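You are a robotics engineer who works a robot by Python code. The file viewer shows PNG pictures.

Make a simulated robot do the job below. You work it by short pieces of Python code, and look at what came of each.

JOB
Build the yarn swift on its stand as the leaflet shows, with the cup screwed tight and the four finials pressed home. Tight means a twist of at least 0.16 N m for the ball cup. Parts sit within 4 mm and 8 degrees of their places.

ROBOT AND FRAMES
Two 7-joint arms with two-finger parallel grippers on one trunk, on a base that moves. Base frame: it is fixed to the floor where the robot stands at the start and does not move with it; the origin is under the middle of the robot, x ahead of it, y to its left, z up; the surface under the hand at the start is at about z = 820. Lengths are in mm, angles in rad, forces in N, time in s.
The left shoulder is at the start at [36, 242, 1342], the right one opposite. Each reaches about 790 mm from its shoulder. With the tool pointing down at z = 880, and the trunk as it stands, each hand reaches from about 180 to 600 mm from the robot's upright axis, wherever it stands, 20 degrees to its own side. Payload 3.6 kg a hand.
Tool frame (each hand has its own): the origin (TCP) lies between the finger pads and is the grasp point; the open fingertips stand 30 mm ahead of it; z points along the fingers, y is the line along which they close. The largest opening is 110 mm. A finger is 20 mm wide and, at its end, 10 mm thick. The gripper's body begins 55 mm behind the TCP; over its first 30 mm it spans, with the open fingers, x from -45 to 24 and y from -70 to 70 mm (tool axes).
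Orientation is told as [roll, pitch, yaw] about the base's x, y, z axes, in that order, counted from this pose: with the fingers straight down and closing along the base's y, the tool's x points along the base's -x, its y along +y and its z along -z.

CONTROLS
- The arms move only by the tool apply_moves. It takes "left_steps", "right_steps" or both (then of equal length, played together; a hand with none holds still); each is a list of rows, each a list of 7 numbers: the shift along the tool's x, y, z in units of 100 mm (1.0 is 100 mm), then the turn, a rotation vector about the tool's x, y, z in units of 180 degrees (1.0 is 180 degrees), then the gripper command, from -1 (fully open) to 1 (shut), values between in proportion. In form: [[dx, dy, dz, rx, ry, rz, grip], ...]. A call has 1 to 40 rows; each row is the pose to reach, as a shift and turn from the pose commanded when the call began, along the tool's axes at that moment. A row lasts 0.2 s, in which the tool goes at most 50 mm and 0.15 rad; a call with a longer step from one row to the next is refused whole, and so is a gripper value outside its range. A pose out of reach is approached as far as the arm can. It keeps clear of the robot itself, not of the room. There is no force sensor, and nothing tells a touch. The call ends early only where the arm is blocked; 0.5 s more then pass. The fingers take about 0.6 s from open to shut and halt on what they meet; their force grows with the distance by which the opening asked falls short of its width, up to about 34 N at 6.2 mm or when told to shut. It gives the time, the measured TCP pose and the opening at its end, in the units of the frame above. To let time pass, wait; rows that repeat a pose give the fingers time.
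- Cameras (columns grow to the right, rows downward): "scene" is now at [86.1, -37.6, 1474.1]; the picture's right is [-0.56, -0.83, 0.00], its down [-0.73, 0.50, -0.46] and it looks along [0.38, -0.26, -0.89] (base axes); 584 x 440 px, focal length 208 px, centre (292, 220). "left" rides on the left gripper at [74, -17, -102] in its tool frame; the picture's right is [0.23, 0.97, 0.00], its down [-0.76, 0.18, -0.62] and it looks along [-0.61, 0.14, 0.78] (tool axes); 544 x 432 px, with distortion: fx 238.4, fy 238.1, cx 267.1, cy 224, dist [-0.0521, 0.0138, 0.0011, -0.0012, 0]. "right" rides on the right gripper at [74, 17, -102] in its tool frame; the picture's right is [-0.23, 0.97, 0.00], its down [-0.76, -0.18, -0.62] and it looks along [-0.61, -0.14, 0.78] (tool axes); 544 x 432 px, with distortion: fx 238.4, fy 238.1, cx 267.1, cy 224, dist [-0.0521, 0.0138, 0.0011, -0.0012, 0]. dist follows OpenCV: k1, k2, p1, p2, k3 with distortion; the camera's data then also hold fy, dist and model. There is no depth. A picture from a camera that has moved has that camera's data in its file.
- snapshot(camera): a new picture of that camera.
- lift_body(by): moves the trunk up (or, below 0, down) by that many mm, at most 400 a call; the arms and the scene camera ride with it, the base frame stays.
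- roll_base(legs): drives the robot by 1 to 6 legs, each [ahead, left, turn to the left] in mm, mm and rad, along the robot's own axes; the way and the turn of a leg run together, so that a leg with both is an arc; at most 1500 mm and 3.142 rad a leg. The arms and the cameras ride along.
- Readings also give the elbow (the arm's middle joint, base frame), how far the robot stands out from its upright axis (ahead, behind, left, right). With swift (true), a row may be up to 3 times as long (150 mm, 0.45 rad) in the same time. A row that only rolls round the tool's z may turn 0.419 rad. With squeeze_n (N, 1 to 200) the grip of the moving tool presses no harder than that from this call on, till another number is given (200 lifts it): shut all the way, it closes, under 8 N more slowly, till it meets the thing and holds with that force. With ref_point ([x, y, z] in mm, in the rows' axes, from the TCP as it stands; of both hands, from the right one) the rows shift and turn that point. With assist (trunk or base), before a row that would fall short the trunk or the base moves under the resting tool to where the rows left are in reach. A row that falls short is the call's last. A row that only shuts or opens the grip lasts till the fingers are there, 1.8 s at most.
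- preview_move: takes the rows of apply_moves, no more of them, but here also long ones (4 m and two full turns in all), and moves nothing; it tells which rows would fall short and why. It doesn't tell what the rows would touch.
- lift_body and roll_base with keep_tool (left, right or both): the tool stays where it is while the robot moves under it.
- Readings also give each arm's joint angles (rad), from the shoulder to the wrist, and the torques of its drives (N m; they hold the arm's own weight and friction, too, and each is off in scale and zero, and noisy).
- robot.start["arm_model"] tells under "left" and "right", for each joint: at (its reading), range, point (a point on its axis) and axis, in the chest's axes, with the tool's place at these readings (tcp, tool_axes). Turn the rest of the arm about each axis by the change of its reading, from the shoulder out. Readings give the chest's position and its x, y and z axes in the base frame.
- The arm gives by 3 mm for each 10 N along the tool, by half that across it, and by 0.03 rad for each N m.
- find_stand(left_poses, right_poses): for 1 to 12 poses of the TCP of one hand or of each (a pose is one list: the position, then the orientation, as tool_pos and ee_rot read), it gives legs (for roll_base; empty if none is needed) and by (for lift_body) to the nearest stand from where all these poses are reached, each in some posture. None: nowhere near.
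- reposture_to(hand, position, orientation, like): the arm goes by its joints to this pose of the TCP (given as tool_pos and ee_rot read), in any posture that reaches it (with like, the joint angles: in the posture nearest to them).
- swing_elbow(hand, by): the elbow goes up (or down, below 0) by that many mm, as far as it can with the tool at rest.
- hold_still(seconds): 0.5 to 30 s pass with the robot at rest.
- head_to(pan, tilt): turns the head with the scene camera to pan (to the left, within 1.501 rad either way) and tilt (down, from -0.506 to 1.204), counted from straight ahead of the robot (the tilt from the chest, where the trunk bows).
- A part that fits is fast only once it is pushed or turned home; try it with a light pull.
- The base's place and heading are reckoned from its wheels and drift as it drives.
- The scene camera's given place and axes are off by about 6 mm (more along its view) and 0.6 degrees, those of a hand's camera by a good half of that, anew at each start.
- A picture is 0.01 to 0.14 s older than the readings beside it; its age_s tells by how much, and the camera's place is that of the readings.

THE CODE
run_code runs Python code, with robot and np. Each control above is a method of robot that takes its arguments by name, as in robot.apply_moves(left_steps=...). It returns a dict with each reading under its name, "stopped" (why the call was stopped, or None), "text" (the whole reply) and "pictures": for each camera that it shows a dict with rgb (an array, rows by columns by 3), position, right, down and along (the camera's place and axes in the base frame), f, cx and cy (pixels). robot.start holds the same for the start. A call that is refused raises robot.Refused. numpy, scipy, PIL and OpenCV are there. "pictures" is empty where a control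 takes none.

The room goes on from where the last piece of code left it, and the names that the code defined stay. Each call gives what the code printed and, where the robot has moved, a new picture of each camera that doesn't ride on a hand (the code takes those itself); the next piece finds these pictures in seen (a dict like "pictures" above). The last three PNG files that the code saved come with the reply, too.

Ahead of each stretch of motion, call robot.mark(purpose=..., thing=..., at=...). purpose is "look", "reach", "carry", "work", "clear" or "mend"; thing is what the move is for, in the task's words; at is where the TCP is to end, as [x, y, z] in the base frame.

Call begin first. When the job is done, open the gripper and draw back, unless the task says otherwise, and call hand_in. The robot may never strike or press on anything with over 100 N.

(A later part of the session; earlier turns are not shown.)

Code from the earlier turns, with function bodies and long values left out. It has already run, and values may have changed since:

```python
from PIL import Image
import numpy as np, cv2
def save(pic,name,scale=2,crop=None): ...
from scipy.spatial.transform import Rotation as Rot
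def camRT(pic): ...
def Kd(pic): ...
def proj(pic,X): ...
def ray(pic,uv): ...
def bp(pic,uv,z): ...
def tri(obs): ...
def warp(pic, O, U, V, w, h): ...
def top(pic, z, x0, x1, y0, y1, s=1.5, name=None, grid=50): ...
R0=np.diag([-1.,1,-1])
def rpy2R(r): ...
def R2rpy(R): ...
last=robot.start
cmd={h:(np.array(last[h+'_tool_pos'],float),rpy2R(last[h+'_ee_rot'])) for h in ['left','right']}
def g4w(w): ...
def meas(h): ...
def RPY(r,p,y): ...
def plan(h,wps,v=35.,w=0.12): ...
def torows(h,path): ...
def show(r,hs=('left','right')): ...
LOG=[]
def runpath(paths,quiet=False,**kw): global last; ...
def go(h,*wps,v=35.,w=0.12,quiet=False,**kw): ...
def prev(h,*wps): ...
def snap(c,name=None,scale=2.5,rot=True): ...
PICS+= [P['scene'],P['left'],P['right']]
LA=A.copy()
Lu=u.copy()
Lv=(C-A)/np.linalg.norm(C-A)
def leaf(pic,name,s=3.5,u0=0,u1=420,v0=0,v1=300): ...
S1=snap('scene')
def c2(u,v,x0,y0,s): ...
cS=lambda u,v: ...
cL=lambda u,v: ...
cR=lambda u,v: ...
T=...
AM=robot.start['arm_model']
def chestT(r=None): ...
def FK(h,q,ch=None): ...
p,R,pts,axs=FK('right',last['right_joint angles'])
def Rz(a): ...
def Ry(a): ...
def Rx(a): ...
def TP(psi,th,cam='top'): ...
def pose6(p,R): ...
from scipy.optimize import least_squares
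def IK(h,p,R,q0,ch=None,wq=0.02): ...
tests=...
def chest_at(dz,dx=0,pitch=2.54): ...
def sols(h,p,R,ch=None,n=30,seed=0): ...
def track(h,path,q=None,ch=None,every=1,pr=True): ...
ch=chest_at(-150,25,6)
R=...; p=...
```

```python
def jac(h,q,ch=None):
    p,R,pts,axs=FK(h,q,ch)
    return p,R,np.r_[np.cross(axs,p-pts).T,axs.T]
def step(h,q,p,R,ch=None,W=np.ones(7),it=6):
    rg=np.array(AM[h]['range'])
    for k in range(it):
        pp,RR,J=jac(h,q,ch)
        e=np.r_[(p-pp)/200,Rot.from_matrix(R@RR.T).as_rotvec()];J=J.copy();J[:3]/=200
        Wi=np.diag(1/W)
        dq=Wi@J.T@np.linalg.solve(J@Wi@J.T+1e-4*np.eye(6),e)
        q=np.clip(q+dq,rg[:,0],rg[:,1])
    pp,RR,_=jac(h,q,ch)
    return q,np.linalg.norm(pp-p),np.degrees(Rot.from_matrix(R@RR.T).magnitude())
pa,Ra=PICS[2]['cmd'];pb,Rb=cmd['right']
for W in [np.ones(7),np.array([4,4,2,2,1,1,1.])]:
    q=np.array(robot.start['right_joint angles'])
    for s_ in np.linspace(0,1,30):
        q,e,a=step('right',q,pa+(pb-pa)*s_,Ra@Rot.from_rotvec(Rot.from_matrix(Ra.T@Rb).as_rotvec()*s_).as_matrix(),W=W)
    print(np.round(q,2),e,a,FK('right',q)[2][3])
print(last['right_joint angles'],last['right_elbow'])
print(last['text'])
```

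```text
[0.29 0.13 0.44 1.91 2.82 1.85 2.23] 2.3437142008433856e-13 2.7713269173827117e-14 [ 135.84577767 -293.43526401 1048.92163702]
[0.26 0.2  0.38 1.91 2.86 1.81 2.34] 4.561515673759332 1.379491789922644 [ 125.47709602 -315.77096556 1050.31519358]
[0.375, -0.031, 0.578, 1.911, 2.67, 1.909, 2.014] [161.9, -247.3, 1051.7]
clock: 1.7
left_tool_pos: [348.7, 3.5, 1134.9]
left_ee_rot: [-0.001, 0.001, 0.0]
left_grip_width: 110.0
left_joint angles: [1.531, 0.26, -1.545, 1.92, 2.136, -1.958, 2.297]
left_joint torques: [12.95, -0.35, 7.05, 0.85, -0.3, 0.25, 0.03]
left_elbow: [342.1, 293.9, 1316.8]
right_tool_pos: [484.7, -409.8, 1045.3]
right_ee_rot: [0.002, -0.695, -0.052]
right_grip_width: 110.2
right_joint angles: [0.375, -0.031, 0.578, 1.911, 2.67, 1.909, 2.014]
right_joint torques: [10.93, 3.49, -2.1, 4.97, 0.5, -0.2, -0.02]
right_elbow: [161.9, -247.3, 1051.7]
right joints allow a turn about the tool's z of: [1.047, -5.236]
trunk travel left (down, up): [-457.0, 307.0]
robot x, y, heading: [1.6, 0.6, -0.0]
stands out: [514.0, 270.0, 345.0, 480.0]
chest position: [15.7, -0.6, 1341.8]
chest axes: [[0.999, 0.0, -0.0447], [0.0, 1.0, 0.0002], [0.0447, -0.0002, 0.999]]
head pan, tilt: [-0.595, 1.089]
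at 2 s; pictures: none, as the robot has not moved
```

```python
import itertools
def boxpts(x,y,z,st=14):
    g=[np.linspace(a,b,max(2,int((b-a)/st)+2)) for a,b in (x,y,z)]
    X=np.array(list(itertools.product(*g)))
    m=np.zeros(len(X),bool)
    for i,(a,b) in enumerate((x,y,z)): m|=(X[:,i]==a)|(X[:,i]==b)
    return X[m]
def hand_pts(h,w):
    sy=-1 if h=='left' else 1
    parts={'fing':np.r_[boxpts((-10,10),(w/2,w/2+10),(0,30),8),boxpts((-10,10),(-w/2-10,-w/2),(0,30),8),boxpts((-12,12),(w/2,w/2+17),(-55,0),10),boxpts((-12,12),(-w/2-17,-w/2),(-55,0),10)],
     'body':np.r_[boxpts((-45,24),(-70,70),(-85,-55)),boxpts((-47,42),(-62,62),(-135,-85))],
     'cam':np.r_[boxpts((60,104),(sy*17-22,sy*17+22),(-132,-88)),boxpts((30,80),(sy*10-10,sy*10+10),(-150,-115))]}
    return parts
TZ=818.
OB={'spindle':('cyl',375,-168,5,TZ,1056),'standbase':('cyl',375,-168,90,TZ,830),'tube':('cyl',290,120,17,TZ,955),
 'peg1':('cyl',694,-15,8,TZ,1004),'peg2':('cyl',684,-64,8,TZ,1004),'peg3':('cyl',674,-113,8,TZ,1004),'peg4':('cyl',664,-162,8,TZ,1004),
 'rack':('cap',[697,0],[661,-177],28,TZ,836),
 'spool':('cyl',593,-100,19,TZ,852),'ring1':('cyl',588,-158,21,TZ,832),'ring2':('cyl',448,128,21,TZ,832),'ring3':('cyl',225,-338,21,TZ,832),
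 'fin1':('cyl',497,-17,10,TZ,843),'fin2':('cyl',638,-10,10,TZ,843),'fin3':('cyl',260,50,10,TZ,843),'fin4':('cyl',287,157,10,TZ,843),
 'disc':('cyl',357,155,30,TZ,828),'cup':('cyl',310,-358,28,TZ,870),'rest':('cap',[390,-378],[435,-387],20,TZ,836),
 'A1':('cap',[325,76],[575,36],15,TZ,837),'A2':('cap',[517,106],[765,56],15,TZ,837),
 'B1':('cap',[160,-400],[395,-500],15,TZ,837),'B2':('cap',[160,-520],[410,-573],15,TZ,837),
 'birds':('cap',[300,310],[430,280],35,TZ,880),'birdtree':('cyl',690,330,170,TZ,1000),
 'leaflet':('leaf',),'table':('table',)}
def sd(o,X):
    if o[0]=='table':
        d=X[:,0]*0.98-X[:,1]*0.2
        a=np.maximum(213-d,0);b=X[:,2]-TZ
        return np.where(a>0,np.hypot(a,np.maximum(b,0)),b)
    if o[0]=='leaf':
        Y=X-LA;a=Y@Lu;b=Y@Lv;n=np.cross(Lu,Lv);c=Y@n
        return np.sqrt(np.maximum(np.maximum(-a,a-860),0)**2+np.maximum(np.maximum(-b,b-300),0)**2+c**2)-3
    if o[0]=='cyl': r=np.hypot(X[:,0]-o[1],X[:,1]-o[2])-o[3]
    else:
        a=np.array(o[1],float);b=np.array(o[2],float);t=np.clip((X[:,:2]-a)@(b-a)/((b-a)@(b-a)),0,1)
        r=np.linalg.norm(X[:,:2]-a-t[:,None]*(b-a),axis=1)-o[3]
    z=np.maximum(X[:,2]-o[5],o[4]-X[:,2])
    return np.minimum(np.maximum(r,z),0)+np.hypot(np.maximum(r,0),np.maximum(z,0))
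def arm_spheres(h,q,ch=None):
    p,R,pts,axs=FK(h,q,ch)
    ln=lambda a,b,n:a+(b-a)*np.linspace(0,1,n)[:,None]
    return {'upper':(ln(pts[1],pts[3],8),60),'fore':(ln(pts[3],pts[5],12),52),'wrist':(ln(pts[5],p-R[:,2]*130,4),55)}
def clear(h,q,w,ch=None,pose=None,skip=()):
    p,R=pose if pose is not None else FK(h,q,ch)[:2]
    res={}
    G={k:(v@R.T+p,0) for k,v in hand_pts(h,w).items()}
    if q is not None: G.update(arm_spheres(h,q,ch))
    for k,(X,r) in G.items():
        for n,o in OB.items():
            if n in skip: continue
            res[(k,n)]=sd(o,X).min()-r
    return res
def worst(rs,lim=25,n=8):
    m={}
    for i,r in enumerate(rs):
        for k,v in r.items():
            if k not in m or v<m[k][0]: m[k]=(v,i)
    print('  clear:',[(k,round(v),i) for k,(v,i) in sorted(m.items(),key=lambda x:x[1][0])[:n] if v<lim])
def check(h,path,ch=None,skip=(),q=None,lim=25,pr=True):
    q=np.array(last[h+'_joint angles']) if q is None else np.array(q);rs=[];qs=[];me=0
    pp,RR=FK(h,q,ch)[:2]
    for p,R,g in path:
        for s_ in (0.5,1):
            q,e,a=step(h,q,pp+(p-pp)*s_,RR@Rot.from_rotvec(Rot.from_matrix(RR.T@R).as_rotvec()*s_).as_matrix(),ch,it=3)
        pp,RR=p,R;me=max(me,e,a*3)
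        qs.append(q);rs.append(clear(h,q,(1-g)*55,ch,(p,R),skip))
    qs=np.array(qs);rg=np.array(AM[h]['range'])
    if pr:
        print('  rows',len(path),'ikerr',round(me,1),'margin',np.round(np.minimum(qs-rg[:,0],rg[:,1]-qs).min(0),2),'min|j6|',round(abs(qs[:,5]).min(),2),'qend',np.round(q,2),'elbow',np.round(FK(h,q,ch)[2][3]))
        worst(rs,lim)
    return q
def jcheck(h,q1,ch=None,q0=None):
    q0=np.array(last[h+'_joint angles']) if q0 is None else q0;rs=[]
    for s_ in np.linspace(0,1,11):
        q=q0+(q1-q0)*s_;p,R,pts,_=FK(h,q,ch);rs.append(clear(h,q,110,ch))
        print(np.round(p),np.round(R[:,2],2),np.round(pts[3]))
    worst(rs,80)
qR,e,a=IK('right',np.array([260,-400,1130.]),TP(15,35),[0.3,1.0,-1.2,2.3,0,-1.5,-.8]);print(qR,e,a);jcheck('right',qR)
qL,e,a=IK('left',np.array([470,10,1150.]),TP(-40,55),[1.5,0.25,-1.6,1.9,0.7,-1,-1.9]);print(qL,e,a);jcheck('left',qL)
```

```text
[ 0.44468485  2.22301037 -1.13446407  2.51327     0.83733342 -0.18969599
 -2.23624835] 7.630871181793529 1.96235461698786
[ 483. -410. 1045.] [ 0.64 -0.03 -0.77] [ 160. -248. 1054.]
[ 491. -497. 1137.] [ 0.66 -0.49 -0.58] [ 161. -314. 1063.]
[ 489. -532. 1255.] [ 0.65 -0.74 -0.16] [ 157. -376. 1085.]
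[ 483. -506. 1364.] [ 0.65 -0.7   0.3 ] [ 148. -431. 1118.]
[ 474. -435. 1433.] [ 0.65 -0.4   0.64] [ 134. -479. 1161.]
[ 463. -347. 1444.] [0.67 0.03 0.74] [ 115. -516. 1211.]
[ 447. -277. 1399.] [0.7  0.42 0.57] [  92. -541. 1268.]
[ 423. -247. 1318.] [0.72 0.66 0.22] [  66. -554. 1327.]
[ 385. -266. 1230.] [ 0.7   0.68 -0.21] [  38. -552. 1388.]
[ 331. -326. 1161.] [ 0.64  0.5  -0.58] [   9. -536. 1447.]
[ 264. -406. 1128.] [ 0.54  0.18 -0.82] [ -19. -506. 1501.]
  clear: []
[ 1.413051    0.60312908 -1.62924758  2.09258758  0.79624112 -1.07826337
 -1.72563266] 7.973276657984145e-05 1.7361602923841348e-05
[ 347.    4. 1133.] [-0.  0. -1.] [ 343.  293. 1316.]
[ 363.    4. 1127.] [ 0.07 -0.06 -1.  ] [ 341.  304. 1312.]
[ 379.    3. 1123.] [ 0.15 -0.11 -0.98] [ 338.  314. 1309.]
[ 395.    3. 1121.] [ 0.22 -0.17 -0.96] [ 335.  325. 1305.]
[ 410.    4. 1120.] [ 0.3  -0.23 -0.93] [ 332.  335. 1302.]
[ 425.    4. 1122.] [ 0.37 -0.28 -0.89] [ 328.  345. 1299.]
[ 438.    5. 1125.] [ 0.44 -0.33 -0.84] [ 323.  355. 1295.]
[ 449.    6. 1129.] [ 0.5  -0.38 -0.78] [ 319.  365. 1292.]
[ 458.    7. 1135.] [ 0.55 -0.43 -0.71] [ 314.  375. 1290.]
[ 466.    9. 1142.] [ 0.59 -0.48 -0.65] [ 308.  385. 1287.]
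[ 470.   10. 1150.] [ 0.63 -0.53 -0.57] [ 303.  394. 1285.]
  clear: []
at 2 s; pictures: none, as the robot has not moved
```

```python
def elbow_for(h,p,R,phi,ch=None):
    _,_,pts,_=FK(h,AM[h]['at'],ch);S=pts[1];L1=np.linalg.norm(pts[3]-pts[1]);L2=np.linalg.norm(pts[5]-pts[3])
    W=np.array(p,float)-R[:,2]*190;d=np.linalg.norm(W-S);n=(W-S)/d
    a=(L1**2-L2**2+d*d)/(2*d);r=np.sqrt(max(L1**2-a*a,0))
    dn=np.array([0,0,-1.]);e1=dn-n*(dn@n);e1/=np.linalg.norm(e1);e2=np.cross(e1,n)*(1 if h=='right' else -1)
    return S+a*n+r*(np.cos(np.radians(phi))*e1+np.sin(np.radians(phi))*e2),d
def IKs(h,p,R,phi,br,ch=None):
    E,d=elbow_for(h,p,R,phi,ch);best=None
    for j5 in (0.,2.5,-2.5):
        q0=np.array([0.6,0.6,-1.,1.8,j5,1.3*br,0.])
        def f(q):
            pp,RR,pts,_=FK(h,q,ch)
            return np.r_[(pp-p)/10,Rot.from_matrix(RR@R.T).as_rotvec()*20,(pts[3]-E)/60]
        lo=[-1.5,-1.5,-3.3,0,-7,0 if br>0 else -3.14,-7];hi=[3.3,1.57+1.3,3.3,3,7,3.14 if br>0 else 0,7]
        s=least_squares(f,q0,bounds=(lo,hi),max_nfev=40)
        if best is None or s.cost<best.cost: best=s
        if s.cost<0.05: break
    q=(best.x+np.pi)%(2*np.pi)-np.pi;rg=np.array(AM[h]['range'])
    return q,np.min(np.minimum(q-rg[:,0],rg[:,1]-q)),best.cost,E,d
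def sweep(h,p,R,ch=None,phis=(20,45,70,95),brs=(1,-1)):
    for phi in phis:
        s=''
        for br in brs:
            q,m,c,E,d=IKs(h,np.array(p,float),R,phi,br,ch);s+=f' | {np.round(q,1)} m{m:.2f}'+('!' if c>.05 else '')
        print(' ',phi,np.round(E),round(d),s)
ch=chest_at(-100,15,5)
for k,(p,R) in {'B1':([239,-432,845],TP(-23,45)),'Bhi':([335,-195,1080],TP(35,45)),'Blo':([335,-195,895],TP(35,45)),'ringFR':([440,-278,910],TP(35,55)),'peg4':([655,-162,980],TP(0,50))}.items():
    print(k);sweep('right',p,R,ch)
```

```text
B1
  20 [ -82. -168.  966.] 302  | [-0.4 -0.3  0.8  2.3 -3.   1.2 -0.8] m-0.09 | [-0.4 -0.3  0.8  2.3  0.8 -1.2  3. ] m0.02
  45 [-146. -256.  997.] 302  | [-0.7 -0.   0.5  2.3 -3.   1.  -0.3] m-0.16 | [-0.7 -0.   0.5  2.3  0.6 -1.  -2.9] m0.11
  70 [-166. -356. 1045.] 302  | [-0.8  0.3  0.4  2.3  3.   0.8  0.3] m-0.16 | [-0.8  0.3  0.4  2.3  0.3 -0.8 -2.4] m0.23
  95 [-138. -449. 1101.] 302  | [-1.   0.7  0.2  2.3  2.7  0.9  1. ] m0.16 | [-1.   0.7  0.2  2.3  0.  -0.9 -1.7] m0.18
Bhi
  20 [ 121. -353.  956.] 179  | [ 0.2  0.4  0.1  2.7  2.9  2.6 -0.9] m-0.22 | [ 0.2  0.4  0.1  2.7  1.9 -2.6 -2. ] m-0.22
  45 [ 113. -457. 1022.] 179  | [ 0.2  0.8 -0.1  2.7 -2.9  2.  -0.3] m-0.22 | [ 0.2  0.8 -0.1  2.7  1.6 -2.  -2.1] m-0.22
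  70 [ 116. -525. 1125.] 179  | [ 0.4  1.2 -0.4  2.7 -2.7  1.5  0.2] m-0.22 | [ 0.4  1.2 -0.4  2.7  1.4 -1.5 -2.1] m-0.22
  95 [ 131. -544. 1246.] 179  | [ 1.9  1.4 -1.9  2.7 -2.6  1.1  0.7] m-0.22 | [ 1.9  1.4 -1.9  2.7  1.1 -1.1 -1.9] m-0.22
Blo
  20 [ -51. -316.  954.] 276  | [-0.3  0.2  0.   2.4 -3.   1.4 -0.8] m-0.14 | [-0.3  0.2  0.   2.4  1.  -1.4  3.1] m-0.13
  45 [ -21. -421.  994.] 276  | [-0.3  0.6 -0.2  2.4 -3.   1.2 -0.3] m-0.10 | [-0.3  0.6 -0.2  2.4  0.8 -1.2 -2.8] m0.12
  70 [  42. -495. 1056.] 276  | [-0.1  1.  -0.6  2.4 -3.1  1.   0.2] m-0.21 | [-0.1  1.  -0.6  2.4  0.6 -1.  -2.4] m0.12
  95 [ 126. -525. 1130.] 276  | [ 0.7  1.2 -1.4  2.4  3.   0.9  0.8] m-0.09 | [ 0.7  1.2 -1.4  2.4  0.3 -0.9 -1.9] m0.12
ringFR
  20 [  37. -326.  939.] 366  | [-0.   0.2  0.3  2.  -2.6  1.4 -1.1] m0.23 | [-0.   0.2  0.3  2.   1.3 -1.4  2.8] m0.18
  45 [  30. -419.  983.] 366  | [-0.1  0.6  0.   2.  -2.4  1.  -0.8] m0.45 | [-0.1  0.6  0.   2.   1.3 -1.   2.9] m0.06
  70 [  54. -492. 1053.] 366  | [-0.   1.  -0.3  2.  -2.3  0.7 -0.3] m0.48 | [-0.   1.  -0.3  2.   1.1 -0.7 -3.1] m-0.13
  95 [ 104. -531. 1134.] 366  | [ 0.4  1.3 -0.9  2.  -2.7  0.3  0.4] m0.20 | [ 0.4  1.3 -0.9  2.   0.6 -0.3 -2.5] m0.46
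peg4
  20 [ 257. -267. 1007.] 486  | [ 0.7  0.1 -0.4  1.5  2.8  1.4  0. ] m0.11 | [ 0.7  0.1 -0.4  1.5  0.4 -1.4 -2.3] m0.52
  45 [ 280. -330. 1046.] 486  | [ 0.9  0.4 -0.8  1.5  3.   1.4  0.4] m-0.10 | [ 0.9  0.4 -0.8  1.5  0.6 -1.4 -2. ] m0.75
  70 [ 305. -367. 1109.] 486  | [ 1.1  0.5 -1.2  1.5 -3.1  1.3  0.7] m-0.24 | [ 1.1  0.5 -1.2  1.5  0.7 -1.3 -1.7] m0.90
  95 [ 329. -373. 1182.] 486  | [ 1.5  0.5 -1.7  1.5 -2.9  1.1  1.1] m-0.04 | [ 1.5  0.5 -1.7  1.5  0.8 -1.1 -1.5] m0.84
at 2 s; pictures: none, as the robot has not moved
```

```python
q0=np.array(last['right_joint angles']);res=[]
for psi in (0,25,50,70):
  for th in (45,60):
    for pos in ([330,-420,1090],[400,-430,1100]):
      for phi in (40,65,90):
        q,m,c,E,d=IKs('right',np.array(pos,float),TP(psi,th),phi,-1)
        if m<0.1 or c>.05: continue
        F=[FK('right',q0+(q-q0)*s_) for s_ in np.linspace(0,1,15)]
        pp=np.array([f[0] for f in F]);L=np.linalg.norm(np.diff(pp,axis=0),axis=1).sum()
        res.append((L,psi,th,pos,phi,np.round(q,2),round(m,2),round(pp[:,2].max()),round(pp[:,2].min()),round(pp[:,0].max())))
for x in sorted(res,key=lambda x:x[0])[:14]: print(x)
```

```text
(np.float64(622.8112166526018), 70, 60, [400, -430, 1100], 65, array([ 0.03,  1.06,  0.14,  1.47,  2.6 , -1.72,  2.25]), np.float64(0.26), 1263, 1045, 532)
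(np.float64(669.12971067971), 70, 60, [400, -430, 1100], 40, array([ 0.15,  0.79,  0.38,  1.47,  2.5 , -2.13,  2.56]), np.float64(0.37), 1289, 1045, 514)
(np.float64(675.9587346223227), 70, 45, [400, -430, 1100], 90, array([ 0.14,  1.4 , -0.26,  1.6 ,  2.56, -1.37,  2.15]), np.float64(0.3), 1291, 1045, 559)
(np.float64(703.9379816891715), 70, 45, [400, -430, 1100], 65, array([ 0.07,  1.1 ,  0.12,  1.6 ,  2.38, -1.75,  2.45]), np.float64(0.48), 1302, 1045, 528)
(np.float64(743.2235640070639), 70, 45, [400, -430, 1100], 40, array([ 0.19,  0.81,  0.34,  1.6 ,  2.34, -2.22,  2.74]), np.float64(0.27), 1324, 1045, 509)
(np.float64(780.4886233932932), 0, 45, [400, -430, 1100], 40, array([-0.16,  0.63,  0.45,  2.23,  1.21, -1.63, -2.57]), np.float64(0.28), 1332, 1045, 483)
(np.float64(1107.4331295694406), 25, 60, [330, -420, 1090], 90, array([ 2.06,  2.17, -2.39,  2.19,  1.84, -0.48,  2.56]), np.float64(0.18), 1528, 1045, 574)
(np.float64(1119.0927935457423), 50, 60, [330, -420, 1090], 90, array([ 2.19,  2.04, -2.43,  1.93,  2.53, -0.97,  2.03]), np.float64(0.14), 1516, 1045, 598)
(np.float64(1175.8140630116993), 50, 45, [330, -420, 1090], 90, array([ 2.12,  1.96, -2.31,  2.02,  2.21, -1.03,  2.42]), np.float64(0.25), 1537, 1045, 589)
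(np.float64(1267.0703800382332), 25, 60, [330, -420, 1090], 65, array([ 2.43,  2.45, -2.43,  2.19,  1.77, -0.95,  2.72]), np.float64(0.11), 1603, 1045, 566)
at 2 s; pictures: none, as the robot has not moved
```

```python
res=[]
for psi in (0,20,35):
  for th in (25,40):
    for pos in ([290,-430,1070],[330,-400,1070],[260,-400,1040]):
      for phi in (45,70,95):
        q,m,c,E,d=IKs('right',np.array(pos,float),TP(psi,th),phi,-1)
        if m<0.1 or c>.05 or q[6]>0: continue
        F=[FK('right',q0+(q-q0)*s_) for s_ in np.linspace(0,1,15)]
        pp=np.array([f[0] for f in F]);L=np.linalg.norm(np.diff(pp,axis=0),axis=1).sum()
        res.append((round(L),psi,th,pos,phi,np.round(q,2),round(m,2),round(pp[:,2].max()),round(pp[:,2].min()),round(pp[:,0].max())))
for x in sorted(res,key=lambda x:x[0])[:16]: print(x)
```

```text
(1243, 20, 40, [330, -400, 1070], 95, array([ 1.97,  1.95, -2.33,  2.31,  1.27, -0.77, -2.78]), np.float64(0.2), 1545, 1045, 563)
(1278, 20, 25, [290, -430, 1070], 95, array([ 1.84,  1.96, -2.12,  2.31,  1.55, -1.11, -2.79]), np.float64(0.21), 1541, 1045, 562)
(1308, 20, 25, [260, -400, 1040], 95, array([ 1.92,  2.04, -2.33,  2.41,  1.34, -1.09, -2.71]), np.float64(0.11), 1538, 1040, 558)
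(1315, 20, 25, [330, -400, 1070], 95, array([ 2.02,  1.79, -2.3 ,  2.28,  1.48, -1.12, -2.59]), np.float64(0.23), 1552, 1045, 569)
(1325, 0, 25, [290, -430, 1070], 95, array([ 1.85,  1.95, -2.16,  2.39,  1.32, -1.19, -2.22]), np.float64(0.12), 1547, 1045, 555)
(1375, 0, 25, [330, -400, 1070], 95, array([ 2.1 ,  1.76, -2.4 ,  2.36,  1.29, -1.24, -2.02]), np.float64(0.16), 1560, 1045, 566)
(1391, 20, 25, [290, -430, 1070], 70, array([ 2.43,  2.22, -2.43,  2.31,  1.64, -1.59, -2.78]), np.float64(0.14), 1607, 1045, 566)
at 2 s; pictures: none, as the robot has not moved
```

```python
def IKs(h,p,R,phi,br,ch=None):
    E,d=elbow_for(h,p,R,phi,ch);best=None
    for j5,j1,j3 in ((0.,.3,-.3),(2.5,.3,-.3),(-2.5,.3,-.3),(0.,1.4,-1.5),(0.,-.6,.6)):
        q0=np.array([j1,0.6,j3,1.8,j5,1.3*br,0.])
        def f(q):
            pp,RR,pts,_=FK(h,q,ch)
            return np.r_[(pp-p)/10,Rot.from_matrix(RR@R.T).as_rotvec()*20,(pts[3]-E)/60]
        lo=[-2.5,-1.5,-3.3,0,-7,0 if br>0 else -3.14,-7];hi=[3.3,1.57,3.3,3,7,3.14 if br>0 else 0,7]
        s=least_squares(f,q0,bounds=(lo,hi),max_nfev=40)
        if best is None or s.cost<best.cost: best=s
        if s.cost<0.05: break
    q=(best.x+np.pi)%(2*np.pi)-np.pi;rg=np.array(AM[h]['range'])
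    return q,np.min(np.minimum(q-rg[:,0],rg[:,1]-q)),best.cost,E,d
res=[]
for psi in (-10,10,30):
  for th in (25,40):
    for pos in ([290,-430,1070],[340,-400,1070],[270,-410,1030]):
      for phi in (45,65,85):
        q,m,c,E,d=IKs('right',np.array(pos,float),TP(psi,th),phi,-1)
        if m<0.1 or c>.05 or q[6]>0: continue
        F=[FK('right',q0+(q-q0)*s_) for s_ in np.linspace(0,1,15)]
        pp=np.array([f[0] for f in F]);L=np.linalg.norm(np.diff(pp,axis=0),axis=1).sum()
        res.append((round(L),psi,th,pos,phi,np.round(q,2),round(m,2),round(pp[:,2].max()),round(pp[:,2].min()),round(pp[:,0].max())))
for x in sorted(res,key=lambda x:x[0])[:16]: print(x)
```

```text
(752, 10, 40, [290, -430, 1070], 65, array([-0.76,  0.68,  0.74,  2.38,  1.4 , -1.3 , -2.87]), np.float64(0.14), 1275, 1044, 483)
(762, 10, 40, [270, -410, 1030], 85, array([-1.03,  0.81,  0.63,  2.39,  1.09, -0.89, -2.79]), np.float64(0.12), 1241, 1030, 483)
(781, 10, 40, [340, -400, 1070], 45, array([-0.38,  0.58,  0.53,  2.35,  1.34, -1.62, -2.73]), np.float64(0.16), 1308, 1045, 483)
(791, 10, 40, [340, -400, 1070], 65, array([-0.58,  0.85,  0.5 ,  2.35,  1.25, -1.3 , -2.63]), np.float64(0.16), 1302, 1045, 483)
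(816, 10, 25, [270, -410, 1030], 65, array([-0.68,  0.74,  0.57,  2.38,  1.38, -1.6 , -2.62]), np.float64(0.13), 1279, 1030, 483)
(819, 10, 25, [270, -410, 1030], 45, array([-0.47,  0.48,  0.61,  2.38,  1.46, -1.94, -2.68]), np.float64(0.13), 1289, 1030, 483)
(826, 10, 40, [340, -400, 1070], 85, array([-0.87,  1.11,  0.58,  2.35,  1.12, -0.99, -2.47]), np.float64(0.16), 1301, 1045, 483)
(828, 10, 25, [290, -430, 1070], 65, array([-0.64,  0.85,  0.67,  2.35,  1.56, -1.69, -2.55]), np.float64(0.16), 1306, 1045, 483)
(829, 30, 25, [290, -430, 1070], 45, array([-0.35,  0.64,  0.69,  2.26,  1.85, -2.13, -2.87]), np.float64(0.13), 1317, 1045, 483)
(833, 10, 25, [270, -410, 1030], 85, array([-0.96,  1.  ,  0.63,  2.38,  1.28, -1.26, -2.53]), np.float64(0.13), 1273, 1030, 483)
(838, 30, 25, [340, -400, 1070], 65, array([-0.36,  0.99,  0.41,  2.21,  1.68, -1.67, -2.82]), np.float64(0.18), 1324, 1045, 483)
(842, 10, 25, [290, -430, 1070], 45, array([-0.38,  0.61,  0.66,  2.35,  1.65, -2.08, -2.54]), np.float64(0.16), 1321, 1045, 483)
(842, 30, 25, [340, -400, 1070], 85, array([-0.68,  1.26,  0.51,  2.21,  1.64, -1.29, -2.85]), np.float64(0.15), 1312, 1045, 483)
(843, 10, 25, [290, -430, 1070], 85, array([-1.01,  1.08,  0.82,  2.35,  1.48, -1.31, -2.53]), np.float64(0.14), 1294, 1042, 483)
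(849, 30, 25, [340, -400, 1070], 45, array([-0.18,  0.72,  0.44,  2.21,  1.75, -2.08, -2.76]), np.float64(0.24), 1336, 1045, 483)
(865, 10, 25, [340, -400, 1070], 65, array([-0.37,  0.98,  0.37,  2.29,  1.5 , -1.69, -2.38]), np.float64(0.22), 1335, 1045, 483)
at 2 s; pictures: none, as the robot has not moved
```

```python
def repost(h,p,R,like):
    global last
    r=robot.reposture_to(hand=h,position=[float(x) for x in p],orientation=[float(x) for x in R2rpy(R)],like=[float(x) for x in like])
    last=r;cmd[h]=(np.array(p,float),R)
    LOG.append(({h:cmd[h] for h in cmd},{k:v for k,v in r.items() if k!='pictures'}))
    show(r,[h]);return r
robot.mark(purpose='reach',thing='crossarm on the right (waiting place)',at=[290,-430,1070])
r=repost('right',[290,-430,1070],TP(10,25),[-0.64,0.85,0.67,2.35,1.56,-1.69,-2.55])
pr=snap('right','r.png')
robot.mark(purpose='reach',thing='spool',at=[470,10,1150])
r=repost('left',[470,10,1150],TP(-40,55),qL)
pl=snap('left','l.png')
```

```text
right pos [ 290.5 -430.4 1070.3] rpy [ 1.000e-01  2.520e+01 -1.698e+02] w 110.2 err [ 0.5 -0.4  0.3] [-0.01 -0.22  0.15] q [-0.68  0.88  0.68  2.35  1.54 -1.63 -2.57] elb [-71.2, -493.2, 1190.9]
t 6.8 stopped None chest [14.6, -0.7, 1343.7]
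pic 5
left pos [ 469.4    9.5 1150. ] rpy [ -0.2  55.1 139.9] w 110.0 err [-0.6 -0.5  0. ] [-0.   -0.15  0.06] q [ 1.42  0.6  -1.64  2.1   0.79 -1.08 -1.72] elb [303.1, 394.3, 1287.5]
t 11.2 stopped None chest [16.2, 0.4, 1341.8]
pic 6
at 11 s; pictures: scene, r.png, l.png
```

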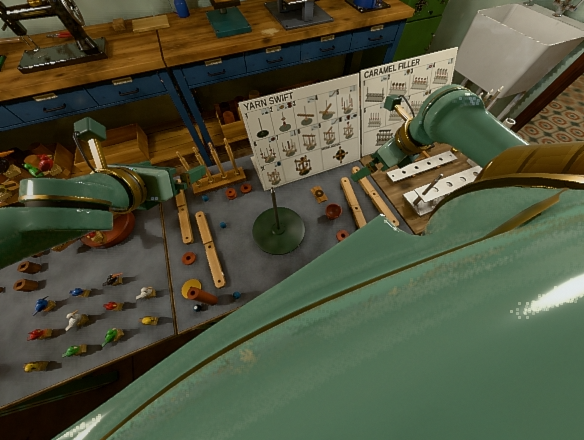

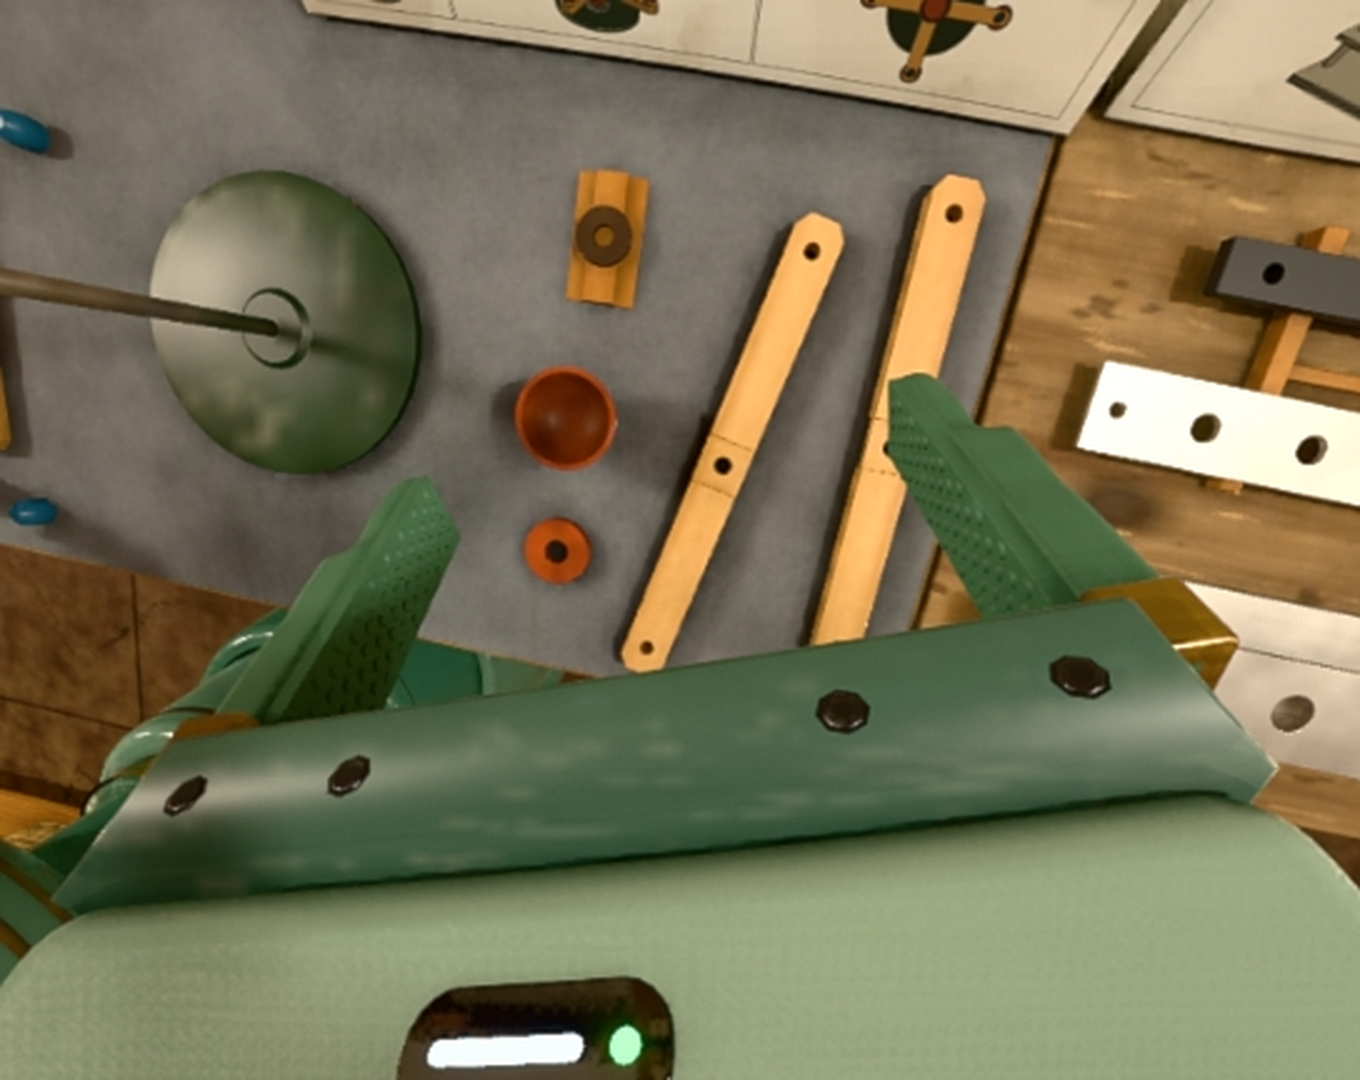

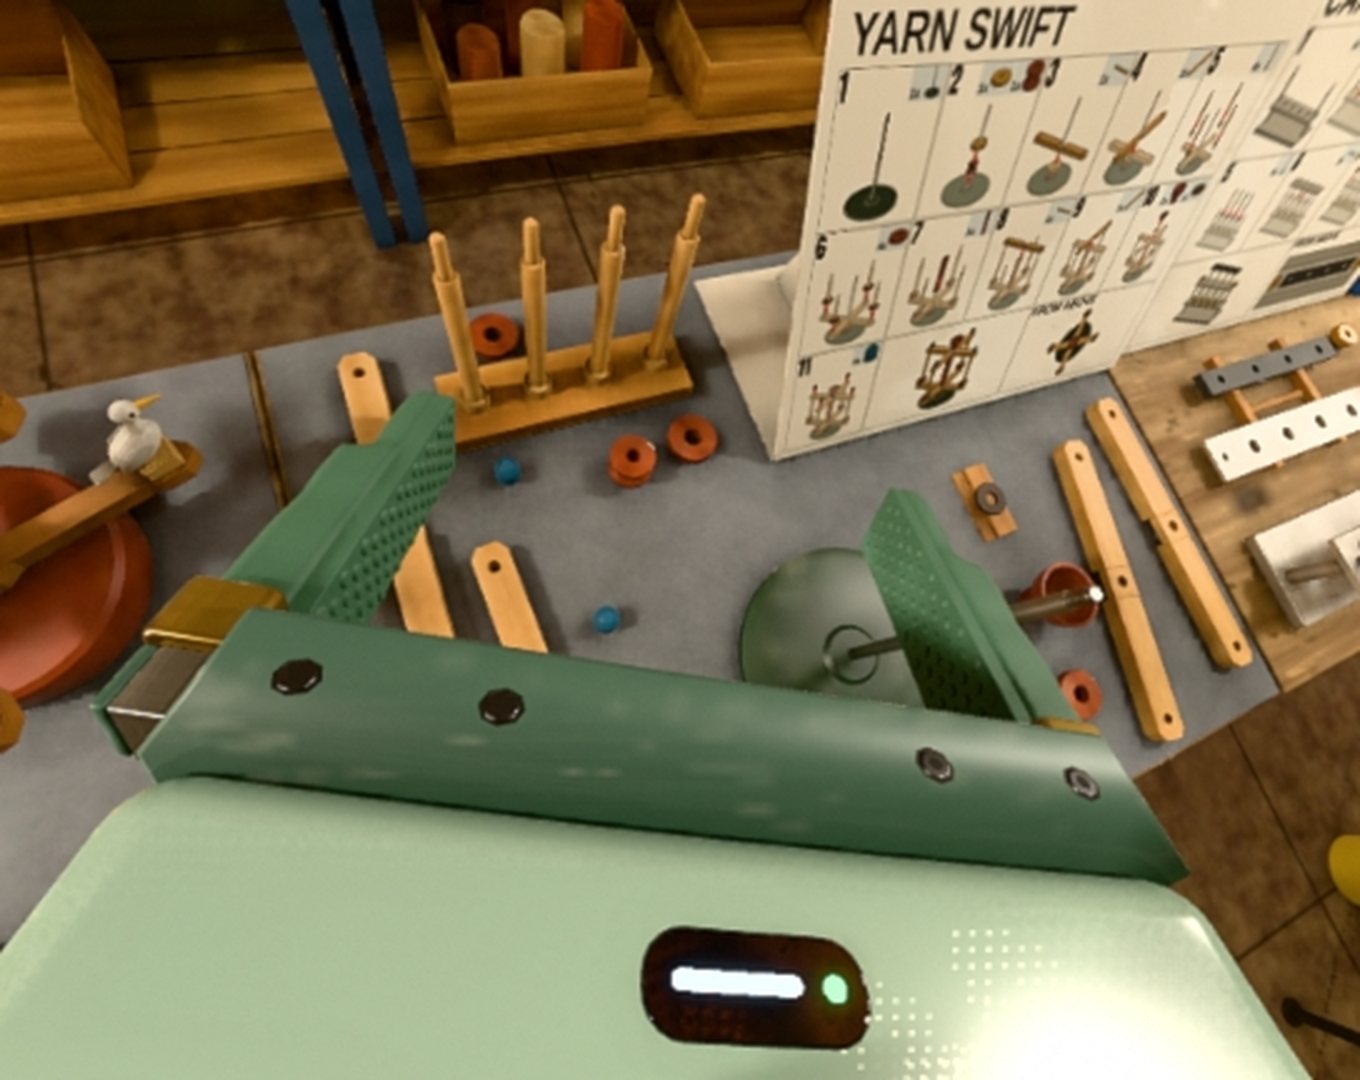

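```python
S2=snap('scene')
def lift(by,keep=None):
    global last
    before={h:meas(h) for h in cmd}
    r=robot.lift_body(by=by,keep_tool=keep) if keep else robot.lift_body(by=by)
    last=r
    for h in cmd:
        if keep not in (h,'both'): cmd[h]=meas(h)
    LOG.append(({h:cmd[h] for h in cmd},{k:v for k,v in r.items() if k!='pictures'}))
    show(r);print(r['chest axes'],r['stands out'],r['trunk travel left (down, up)']);return r
robot.mark(purpose='reach',thing='spool',at=[470,10,980])
r=lift(-170,'right')
print(r['text'])
pl=snap('left','l.png');pr=snap('right','r.png');S3=snap('scene')
```

```text
pic 7
left pos [469.1  11.  979.7] rpy [ -0.2  55.1 140. ] w 110.0 err [0. 0. 0.] [0. 0. 0.] q [ 1.48  0.62 -1.61  2.24  0.77 -1.23 -1.61] elb [341.4, 399.5, 1107.4]
right pos [ 291.2 -430.9 1071.6] rpy [-1.000e-01  2.520e+01 -1.699e+02] w 110.2 err [ 1.2 -0.9  1.6] [ 0.09 -0.2   0.14] q [-0.82  1.06  1.5   2.48  2.32 -2.02 -2.22] elb [-28.6, -531.2, 1095.8]
t 14.1 stopped None chest [57.2, -0.6, 1174.3]
[[0.9873, 0.0, -0.1588], [0.0, 1.0, 0.0002], [0.1588, -0.0001, 0.9873]] [535.0, 270.0, 459.0, 591.0] [-287.0, 477.0]
clock: 14.1
left_tool_pos: [469.1, 11.0, 979.7]
left_ee_rot: [-0.003, 0.962, 2.444]
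left_grip_width: 110.0
left_joint angles: [1.48, 0.618, -1.614, 2.241, 0.77, -1.232, -1.614]
left_joint torques: [11.56, -0.66, 6.46, 1.91, -1.02, 0.33, 0.04]
left_elbow: [341.4, 399.5, 1107.4]
right_tool_pos: [291.2, -430.9, 1071.6]
right_ee_rot: [-0.001, 0.44, -2.965]
right_grip_width: 110.2
right_joint angles: [-0.817, 1.063, 1.501, 2.475, 2.32, -2.019, -2.224]
right_joint torques: [1.32, 6.23, 4.4, -0.97, 0.06, 0.22, -0.02]
right_elbow: [-28.6, -531.2, 1095.8]
trunk travel left (down, up): [-287.0, 477.0]
robot x, y, heading: [1.6, 0.6, -0.0]
stands out: [535.0, 270.0, 459.0, 591.0]
chest position: [57.2, -0.6, 1174.3]
chest axes: [[0.9873, 0.0, -0.1588], [0.0, 1.0, 0.0002], [0.1588, -0.0001, 0.9873]]
head pan, tilt: [-0.595, 1.089]
pic 8
pic 9
pic 10
at 14 s; pictures: scene, l.png, r.png
```

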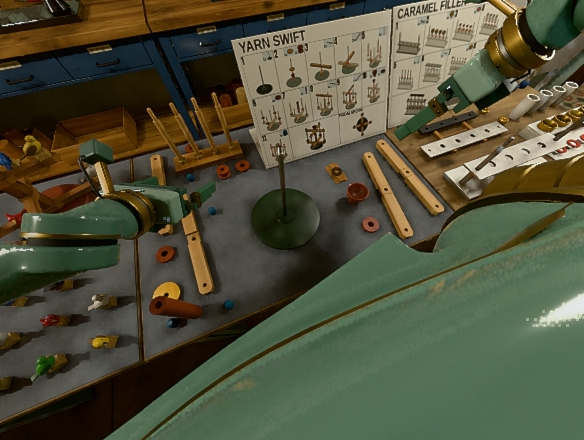

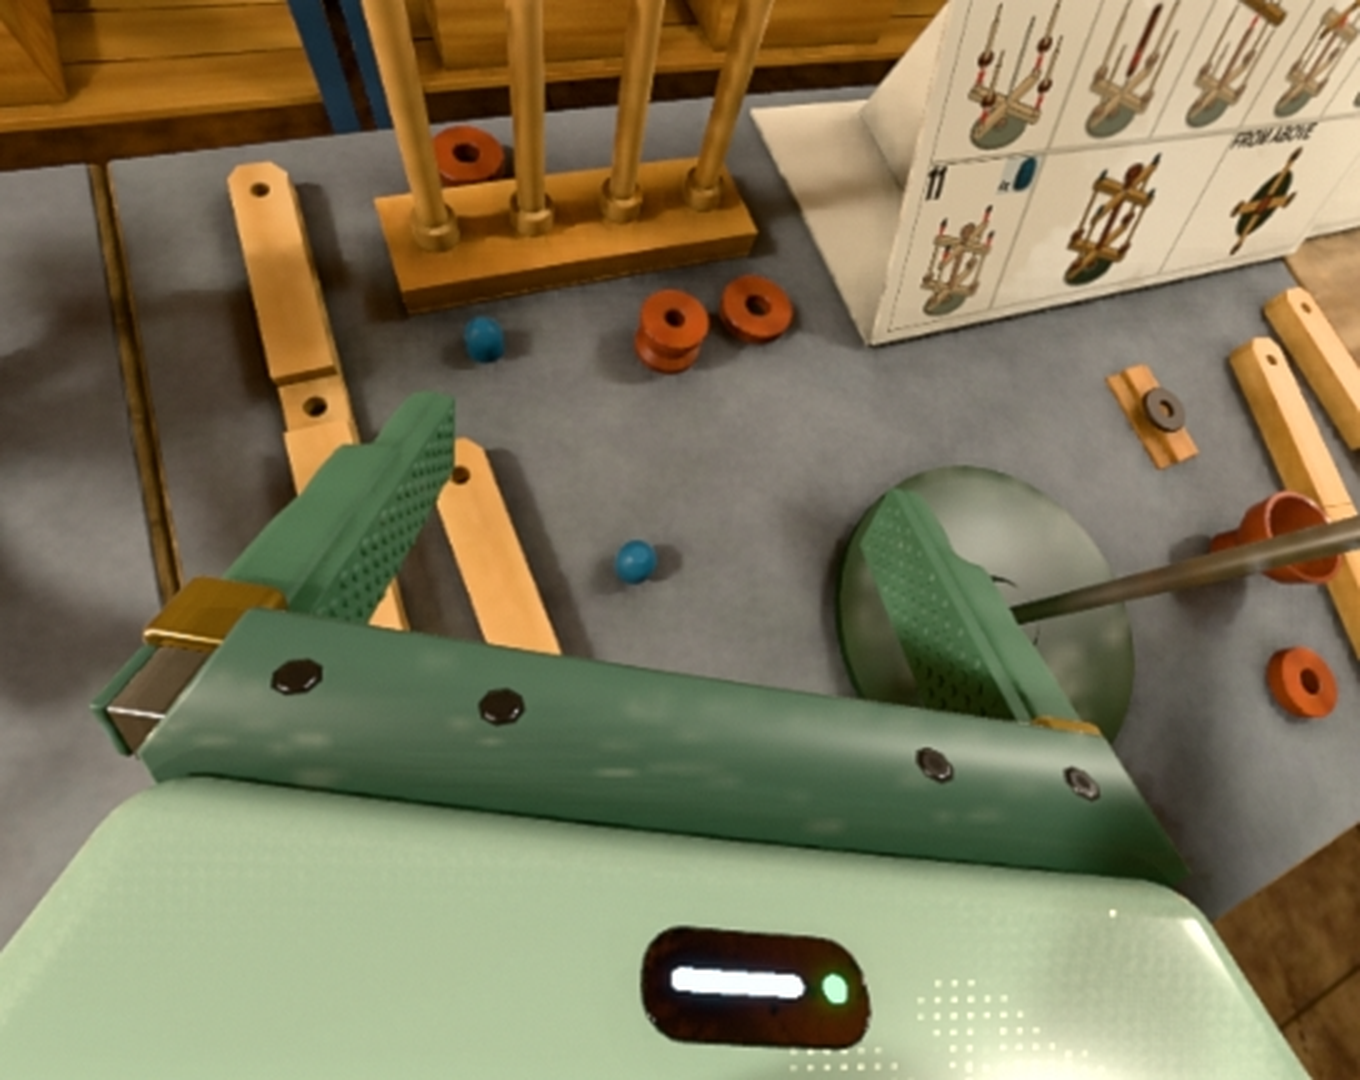

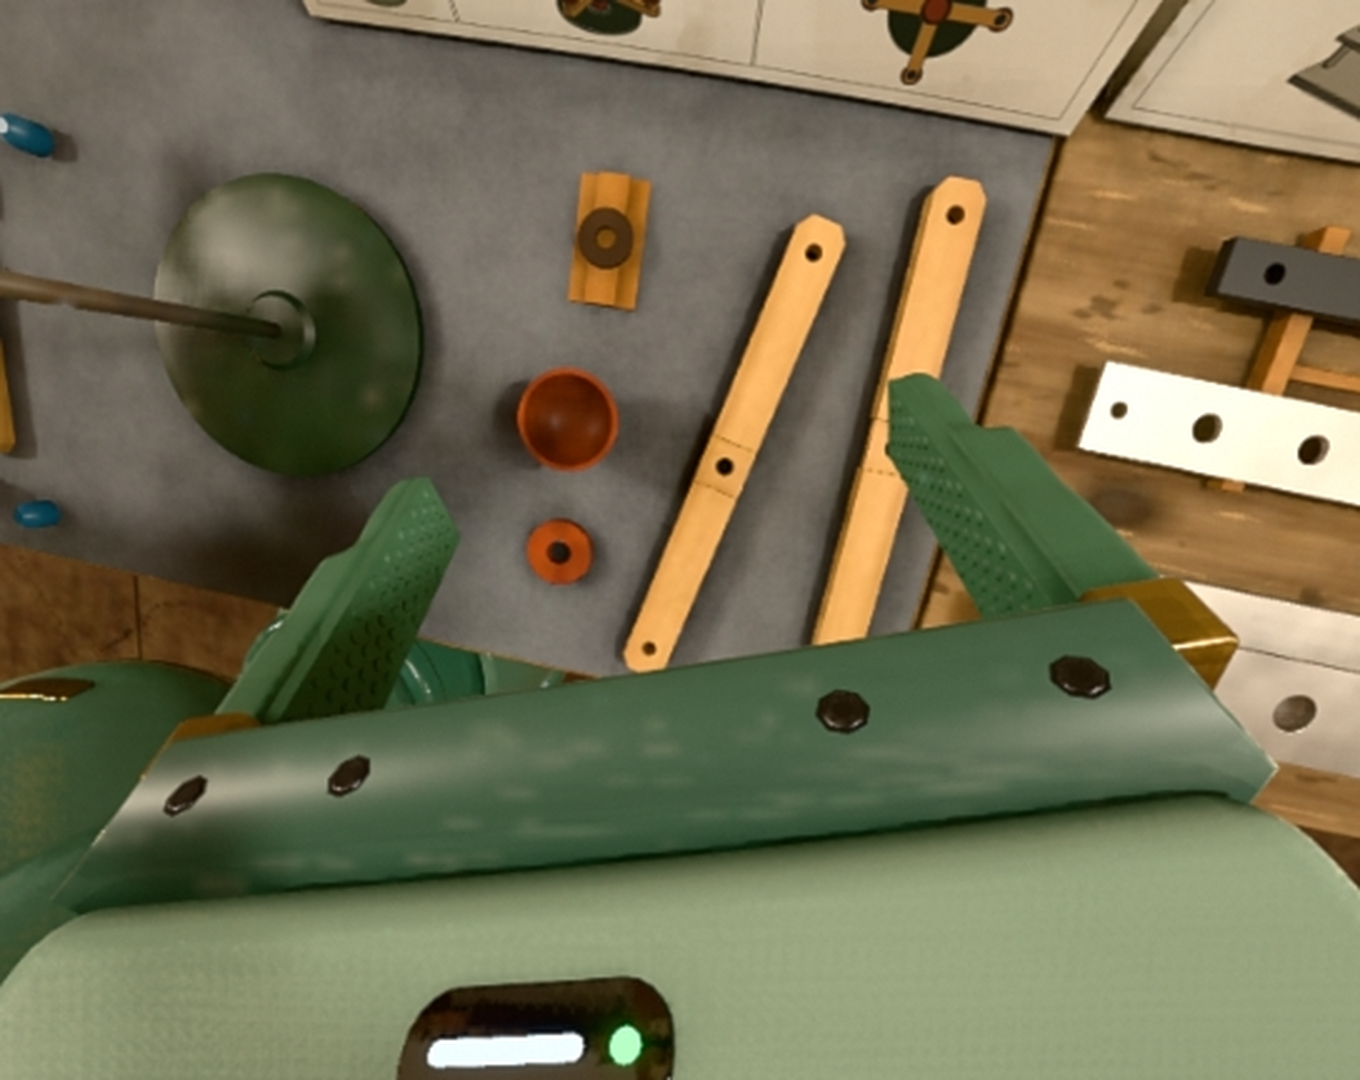

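```python
from scipy.ndimage import map_coordinates,gaussian_filter1d
def sample(pic,uv):
    if '_f' not in pic: pic['_f']=np.asarray(pic['rgb']).astype(np.float32)
    uv=uv.astype(np.float32);sh=uv.shape[:-1]
    u=uv.reshape(-1,sh[-1],2) if uv.ndim>2 else uv[None]
    o=cv2.remap(pic['_f'],u[...,0].copy(),u[...,1].copy(),cv2.INTER_CUBIC,borderMode=cv2.BORDER_REPLICATE)
    return o.reshape(sh+(3,))
def circ(X,r,n=48,a0=0,a1=360,N=None):
    a=np.radians(np.linspace(a0,a1,n,endpoint=(a1-a0)<360));D=np.stack([np.cos(a),np.sin(a),0*a],-1)
    if N is not None:
        N=np.array(N,float);ax=np.cross([0,0,1.],N/np.linalg.norm(N));D=D@Rot.from_rotvec(ax).as_matrix().T
    return np.array(X)+r*D,D
def fitcirc(pic,X,r,sign=0,rng=2.5,fixr=False,arc=(0,360),it=3,N=None):
    """sign +1: brighter outside. rng in px. returns centre on plane z, radius, rms px"""
    X=np.array(X,float)
    for k in range(it):
        C,D=circ(X,r,48,*arc,N=N)
        mmpx=1/np.linalg.norm(proj(pic,C+D*.5)-proj(pic,C-D*.5),axis=1)
        s=np.linspace(-rng,rng,41)
        d=np.maximum(s[None]*mmpx[:,None],-r*.9)
        I=sample(pic,proj(pic,C[:,None]+d[...,None]*D[:,None]))
        G=gaussian_filter1d(I,1.5,axis=1,order=1,mode='nearest')
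        g=np.linalg.norm(G,axis=2) if sign==0 else np.maximum(sign*G.sum(2),0)
        g=g*np.exp(-.5*(s/(rng*1.0))**2*(0.5 if k else 0.2))
        j=np.clip(g.argmax(1),1,39);ii=np.arange(len(j));a,b,c=g[ii,j-1],g[ii,j],g[ii,j+1]
        off=np.clip(.5*(a-c)/(a-2*b+c-1e-9),-1,1)
        e=(s[j]+off*(s[1]-s[0]))*mmpx
        w=np.sqrt(np.minimum(b/np.median(b+1e-6),1.))/mmpx
        M=np.c_[D[:,:2],np.ones(len(D))*(0 if fixr else 1)]
        x=np.zeros(3);ww=w.copy()
        for _ in range(6):
            x=np.linalg.lstsq(M*ww[:,None],e*ww,rcond=None)[0];res=(e-M@x)/mmpx;ww=w/np.sqrt(1+(res/.35)**2)
        X[:2]+=x[:2];r+=x[2];rng=max(1.5,rng*.7)
    return X,r,float(np.sqrt(np.median(res**2)))
def tile(pic,uv,half=14,S=10,curves=(),pts=(),label=''):
    x0,y0=uv[0]-half,uv[1]-half;n=int(2*half*S)
    M=np.array([[S,0,-x0*S],[0,S,-y0*S]],float)
    im=cv2.warpAffine(np.asarray(pic['rgb']).astype(np.uint8),M,(n,n),flags=cv2.INTER_CUBIC)
    cols=[(0,255,0),(0,255,255),(255,0,255),(255,255,255),(80,140,255)]
    for i,c in enumerate(curves):
        for q in (proj(pic,c)-[x0,y0])*S: cv2.circle(im,(int(round(q[0])),int(round(q[1]))),1,cols[i%5],-1)
    for i,c in enumerate(pts):
        q=(proj(pic,c)-[x0,y0])*S;cv2.drawMarker(im,(int(round(q[0])),int(round(q[1]))),cols[i%5],cv2.MARKER_CROSS,12,1)
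    if label: cv2.putText(im,label,(2,12),0,.45,(255,255,255),1)
    return im
def mosaic(ims,name,cols=8):
    h=max(i.shape[0] for i in ims);w=max(i.shape[1] for i in ims);cols=min(cols,len(ims));rows=-(-len(ims)//cols)
    M=np.zeros((rows*h,cols*w,3),np.uint8)
    for k,i in enumerate(ims): M[k//cols*h:k//cols*h+i.shape[0],k%cols*w:k%cols*w+i.shape[1]]=i
    Image.fromarray(M).save(name)
FE={}  # name: z, r, sign
for a in ['A1','A2','B1','B2']:
    FE[a+'n']=(836,4.5,1);FE[a+'f']=(836,4.5,1);FE[a+'c']=(827 if a[0]=='A' else 836,5.5,1)
for k in ['ring1','ring2','ring3','ring4']: FE[k]=(830,7.5,1)
FE.update(disc=(826,5.5,1),tube=(950,6,1),spool=(848,5.5,1),washer=(832,16,0),cup=(865,27,0))
CL={1:dict(A1n=(786,240),A1c=(703,409),A1f=(643,542),A2n=(740,504),A2c=(674,602),ring2=(794,433),disc=(882,317),tube=(954,233),spool=(479,543),washer=(43,220)),
2:dict(B1c=(514,115),B1f=(508,373),B2c=(337,193),B2f=(407,425),cup=(713,138),washer=(706,349),spool=(1148,532)),
5:dict(B1f=(811,251),B1c=(723,466),B1n=(647,648),B2f=(954,213),washer=(604,236),cup=(566,417),ring3=(557,551)),
6:dict(A2f=(359,372),A1f=(494,566),spool=(632,456),ring1=(694,437),ring4=(493,334),washer=(989,497),B1f=(1078,457),B1c=(1122,580),B1n=(1166,719),B2f=(1111,414),B2c=(1173,524),B2n=(1236,648),ring3=(1080,693)),
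8:dict(A2f=(260,190),A2c=(315,406),A1f=(461,475),spool=(675,317),ring1=(758,304),ring4=(466,152),washer=(1165,409),B1f=(1272,359),B2f=(1306,307),ring3=(1305,681)),
9:dict(B1f=(813,252),B1c=(725,467),B1n=(649,649),B2f=(956,214),washer=(606,238),cup=(568,419),ring3=(560,553))}
OBS={};ims=[]
for i,d in CL.items():
    for k,uv in d.items():
        z,r_,sg=FE[k];X=bp(PICS[i],cR(*uv),z)
        X,r2,rms=fitcirc(PICS[i],X,r_,sg,2)
        OBS[i,k]=proj(PICS[i],X)
        hf=8 if r_<10 else 32
        ims.append(tile(PICS[i],OBS[i,k],hf,80/hf,[circ(X,r2,24)[0]],label=f'{i} {k} {r2:.1f} {rms:.2f}'))
mosaic(ims,'m.png',9)
```

```text
at 14 s; pictures: m.png
```

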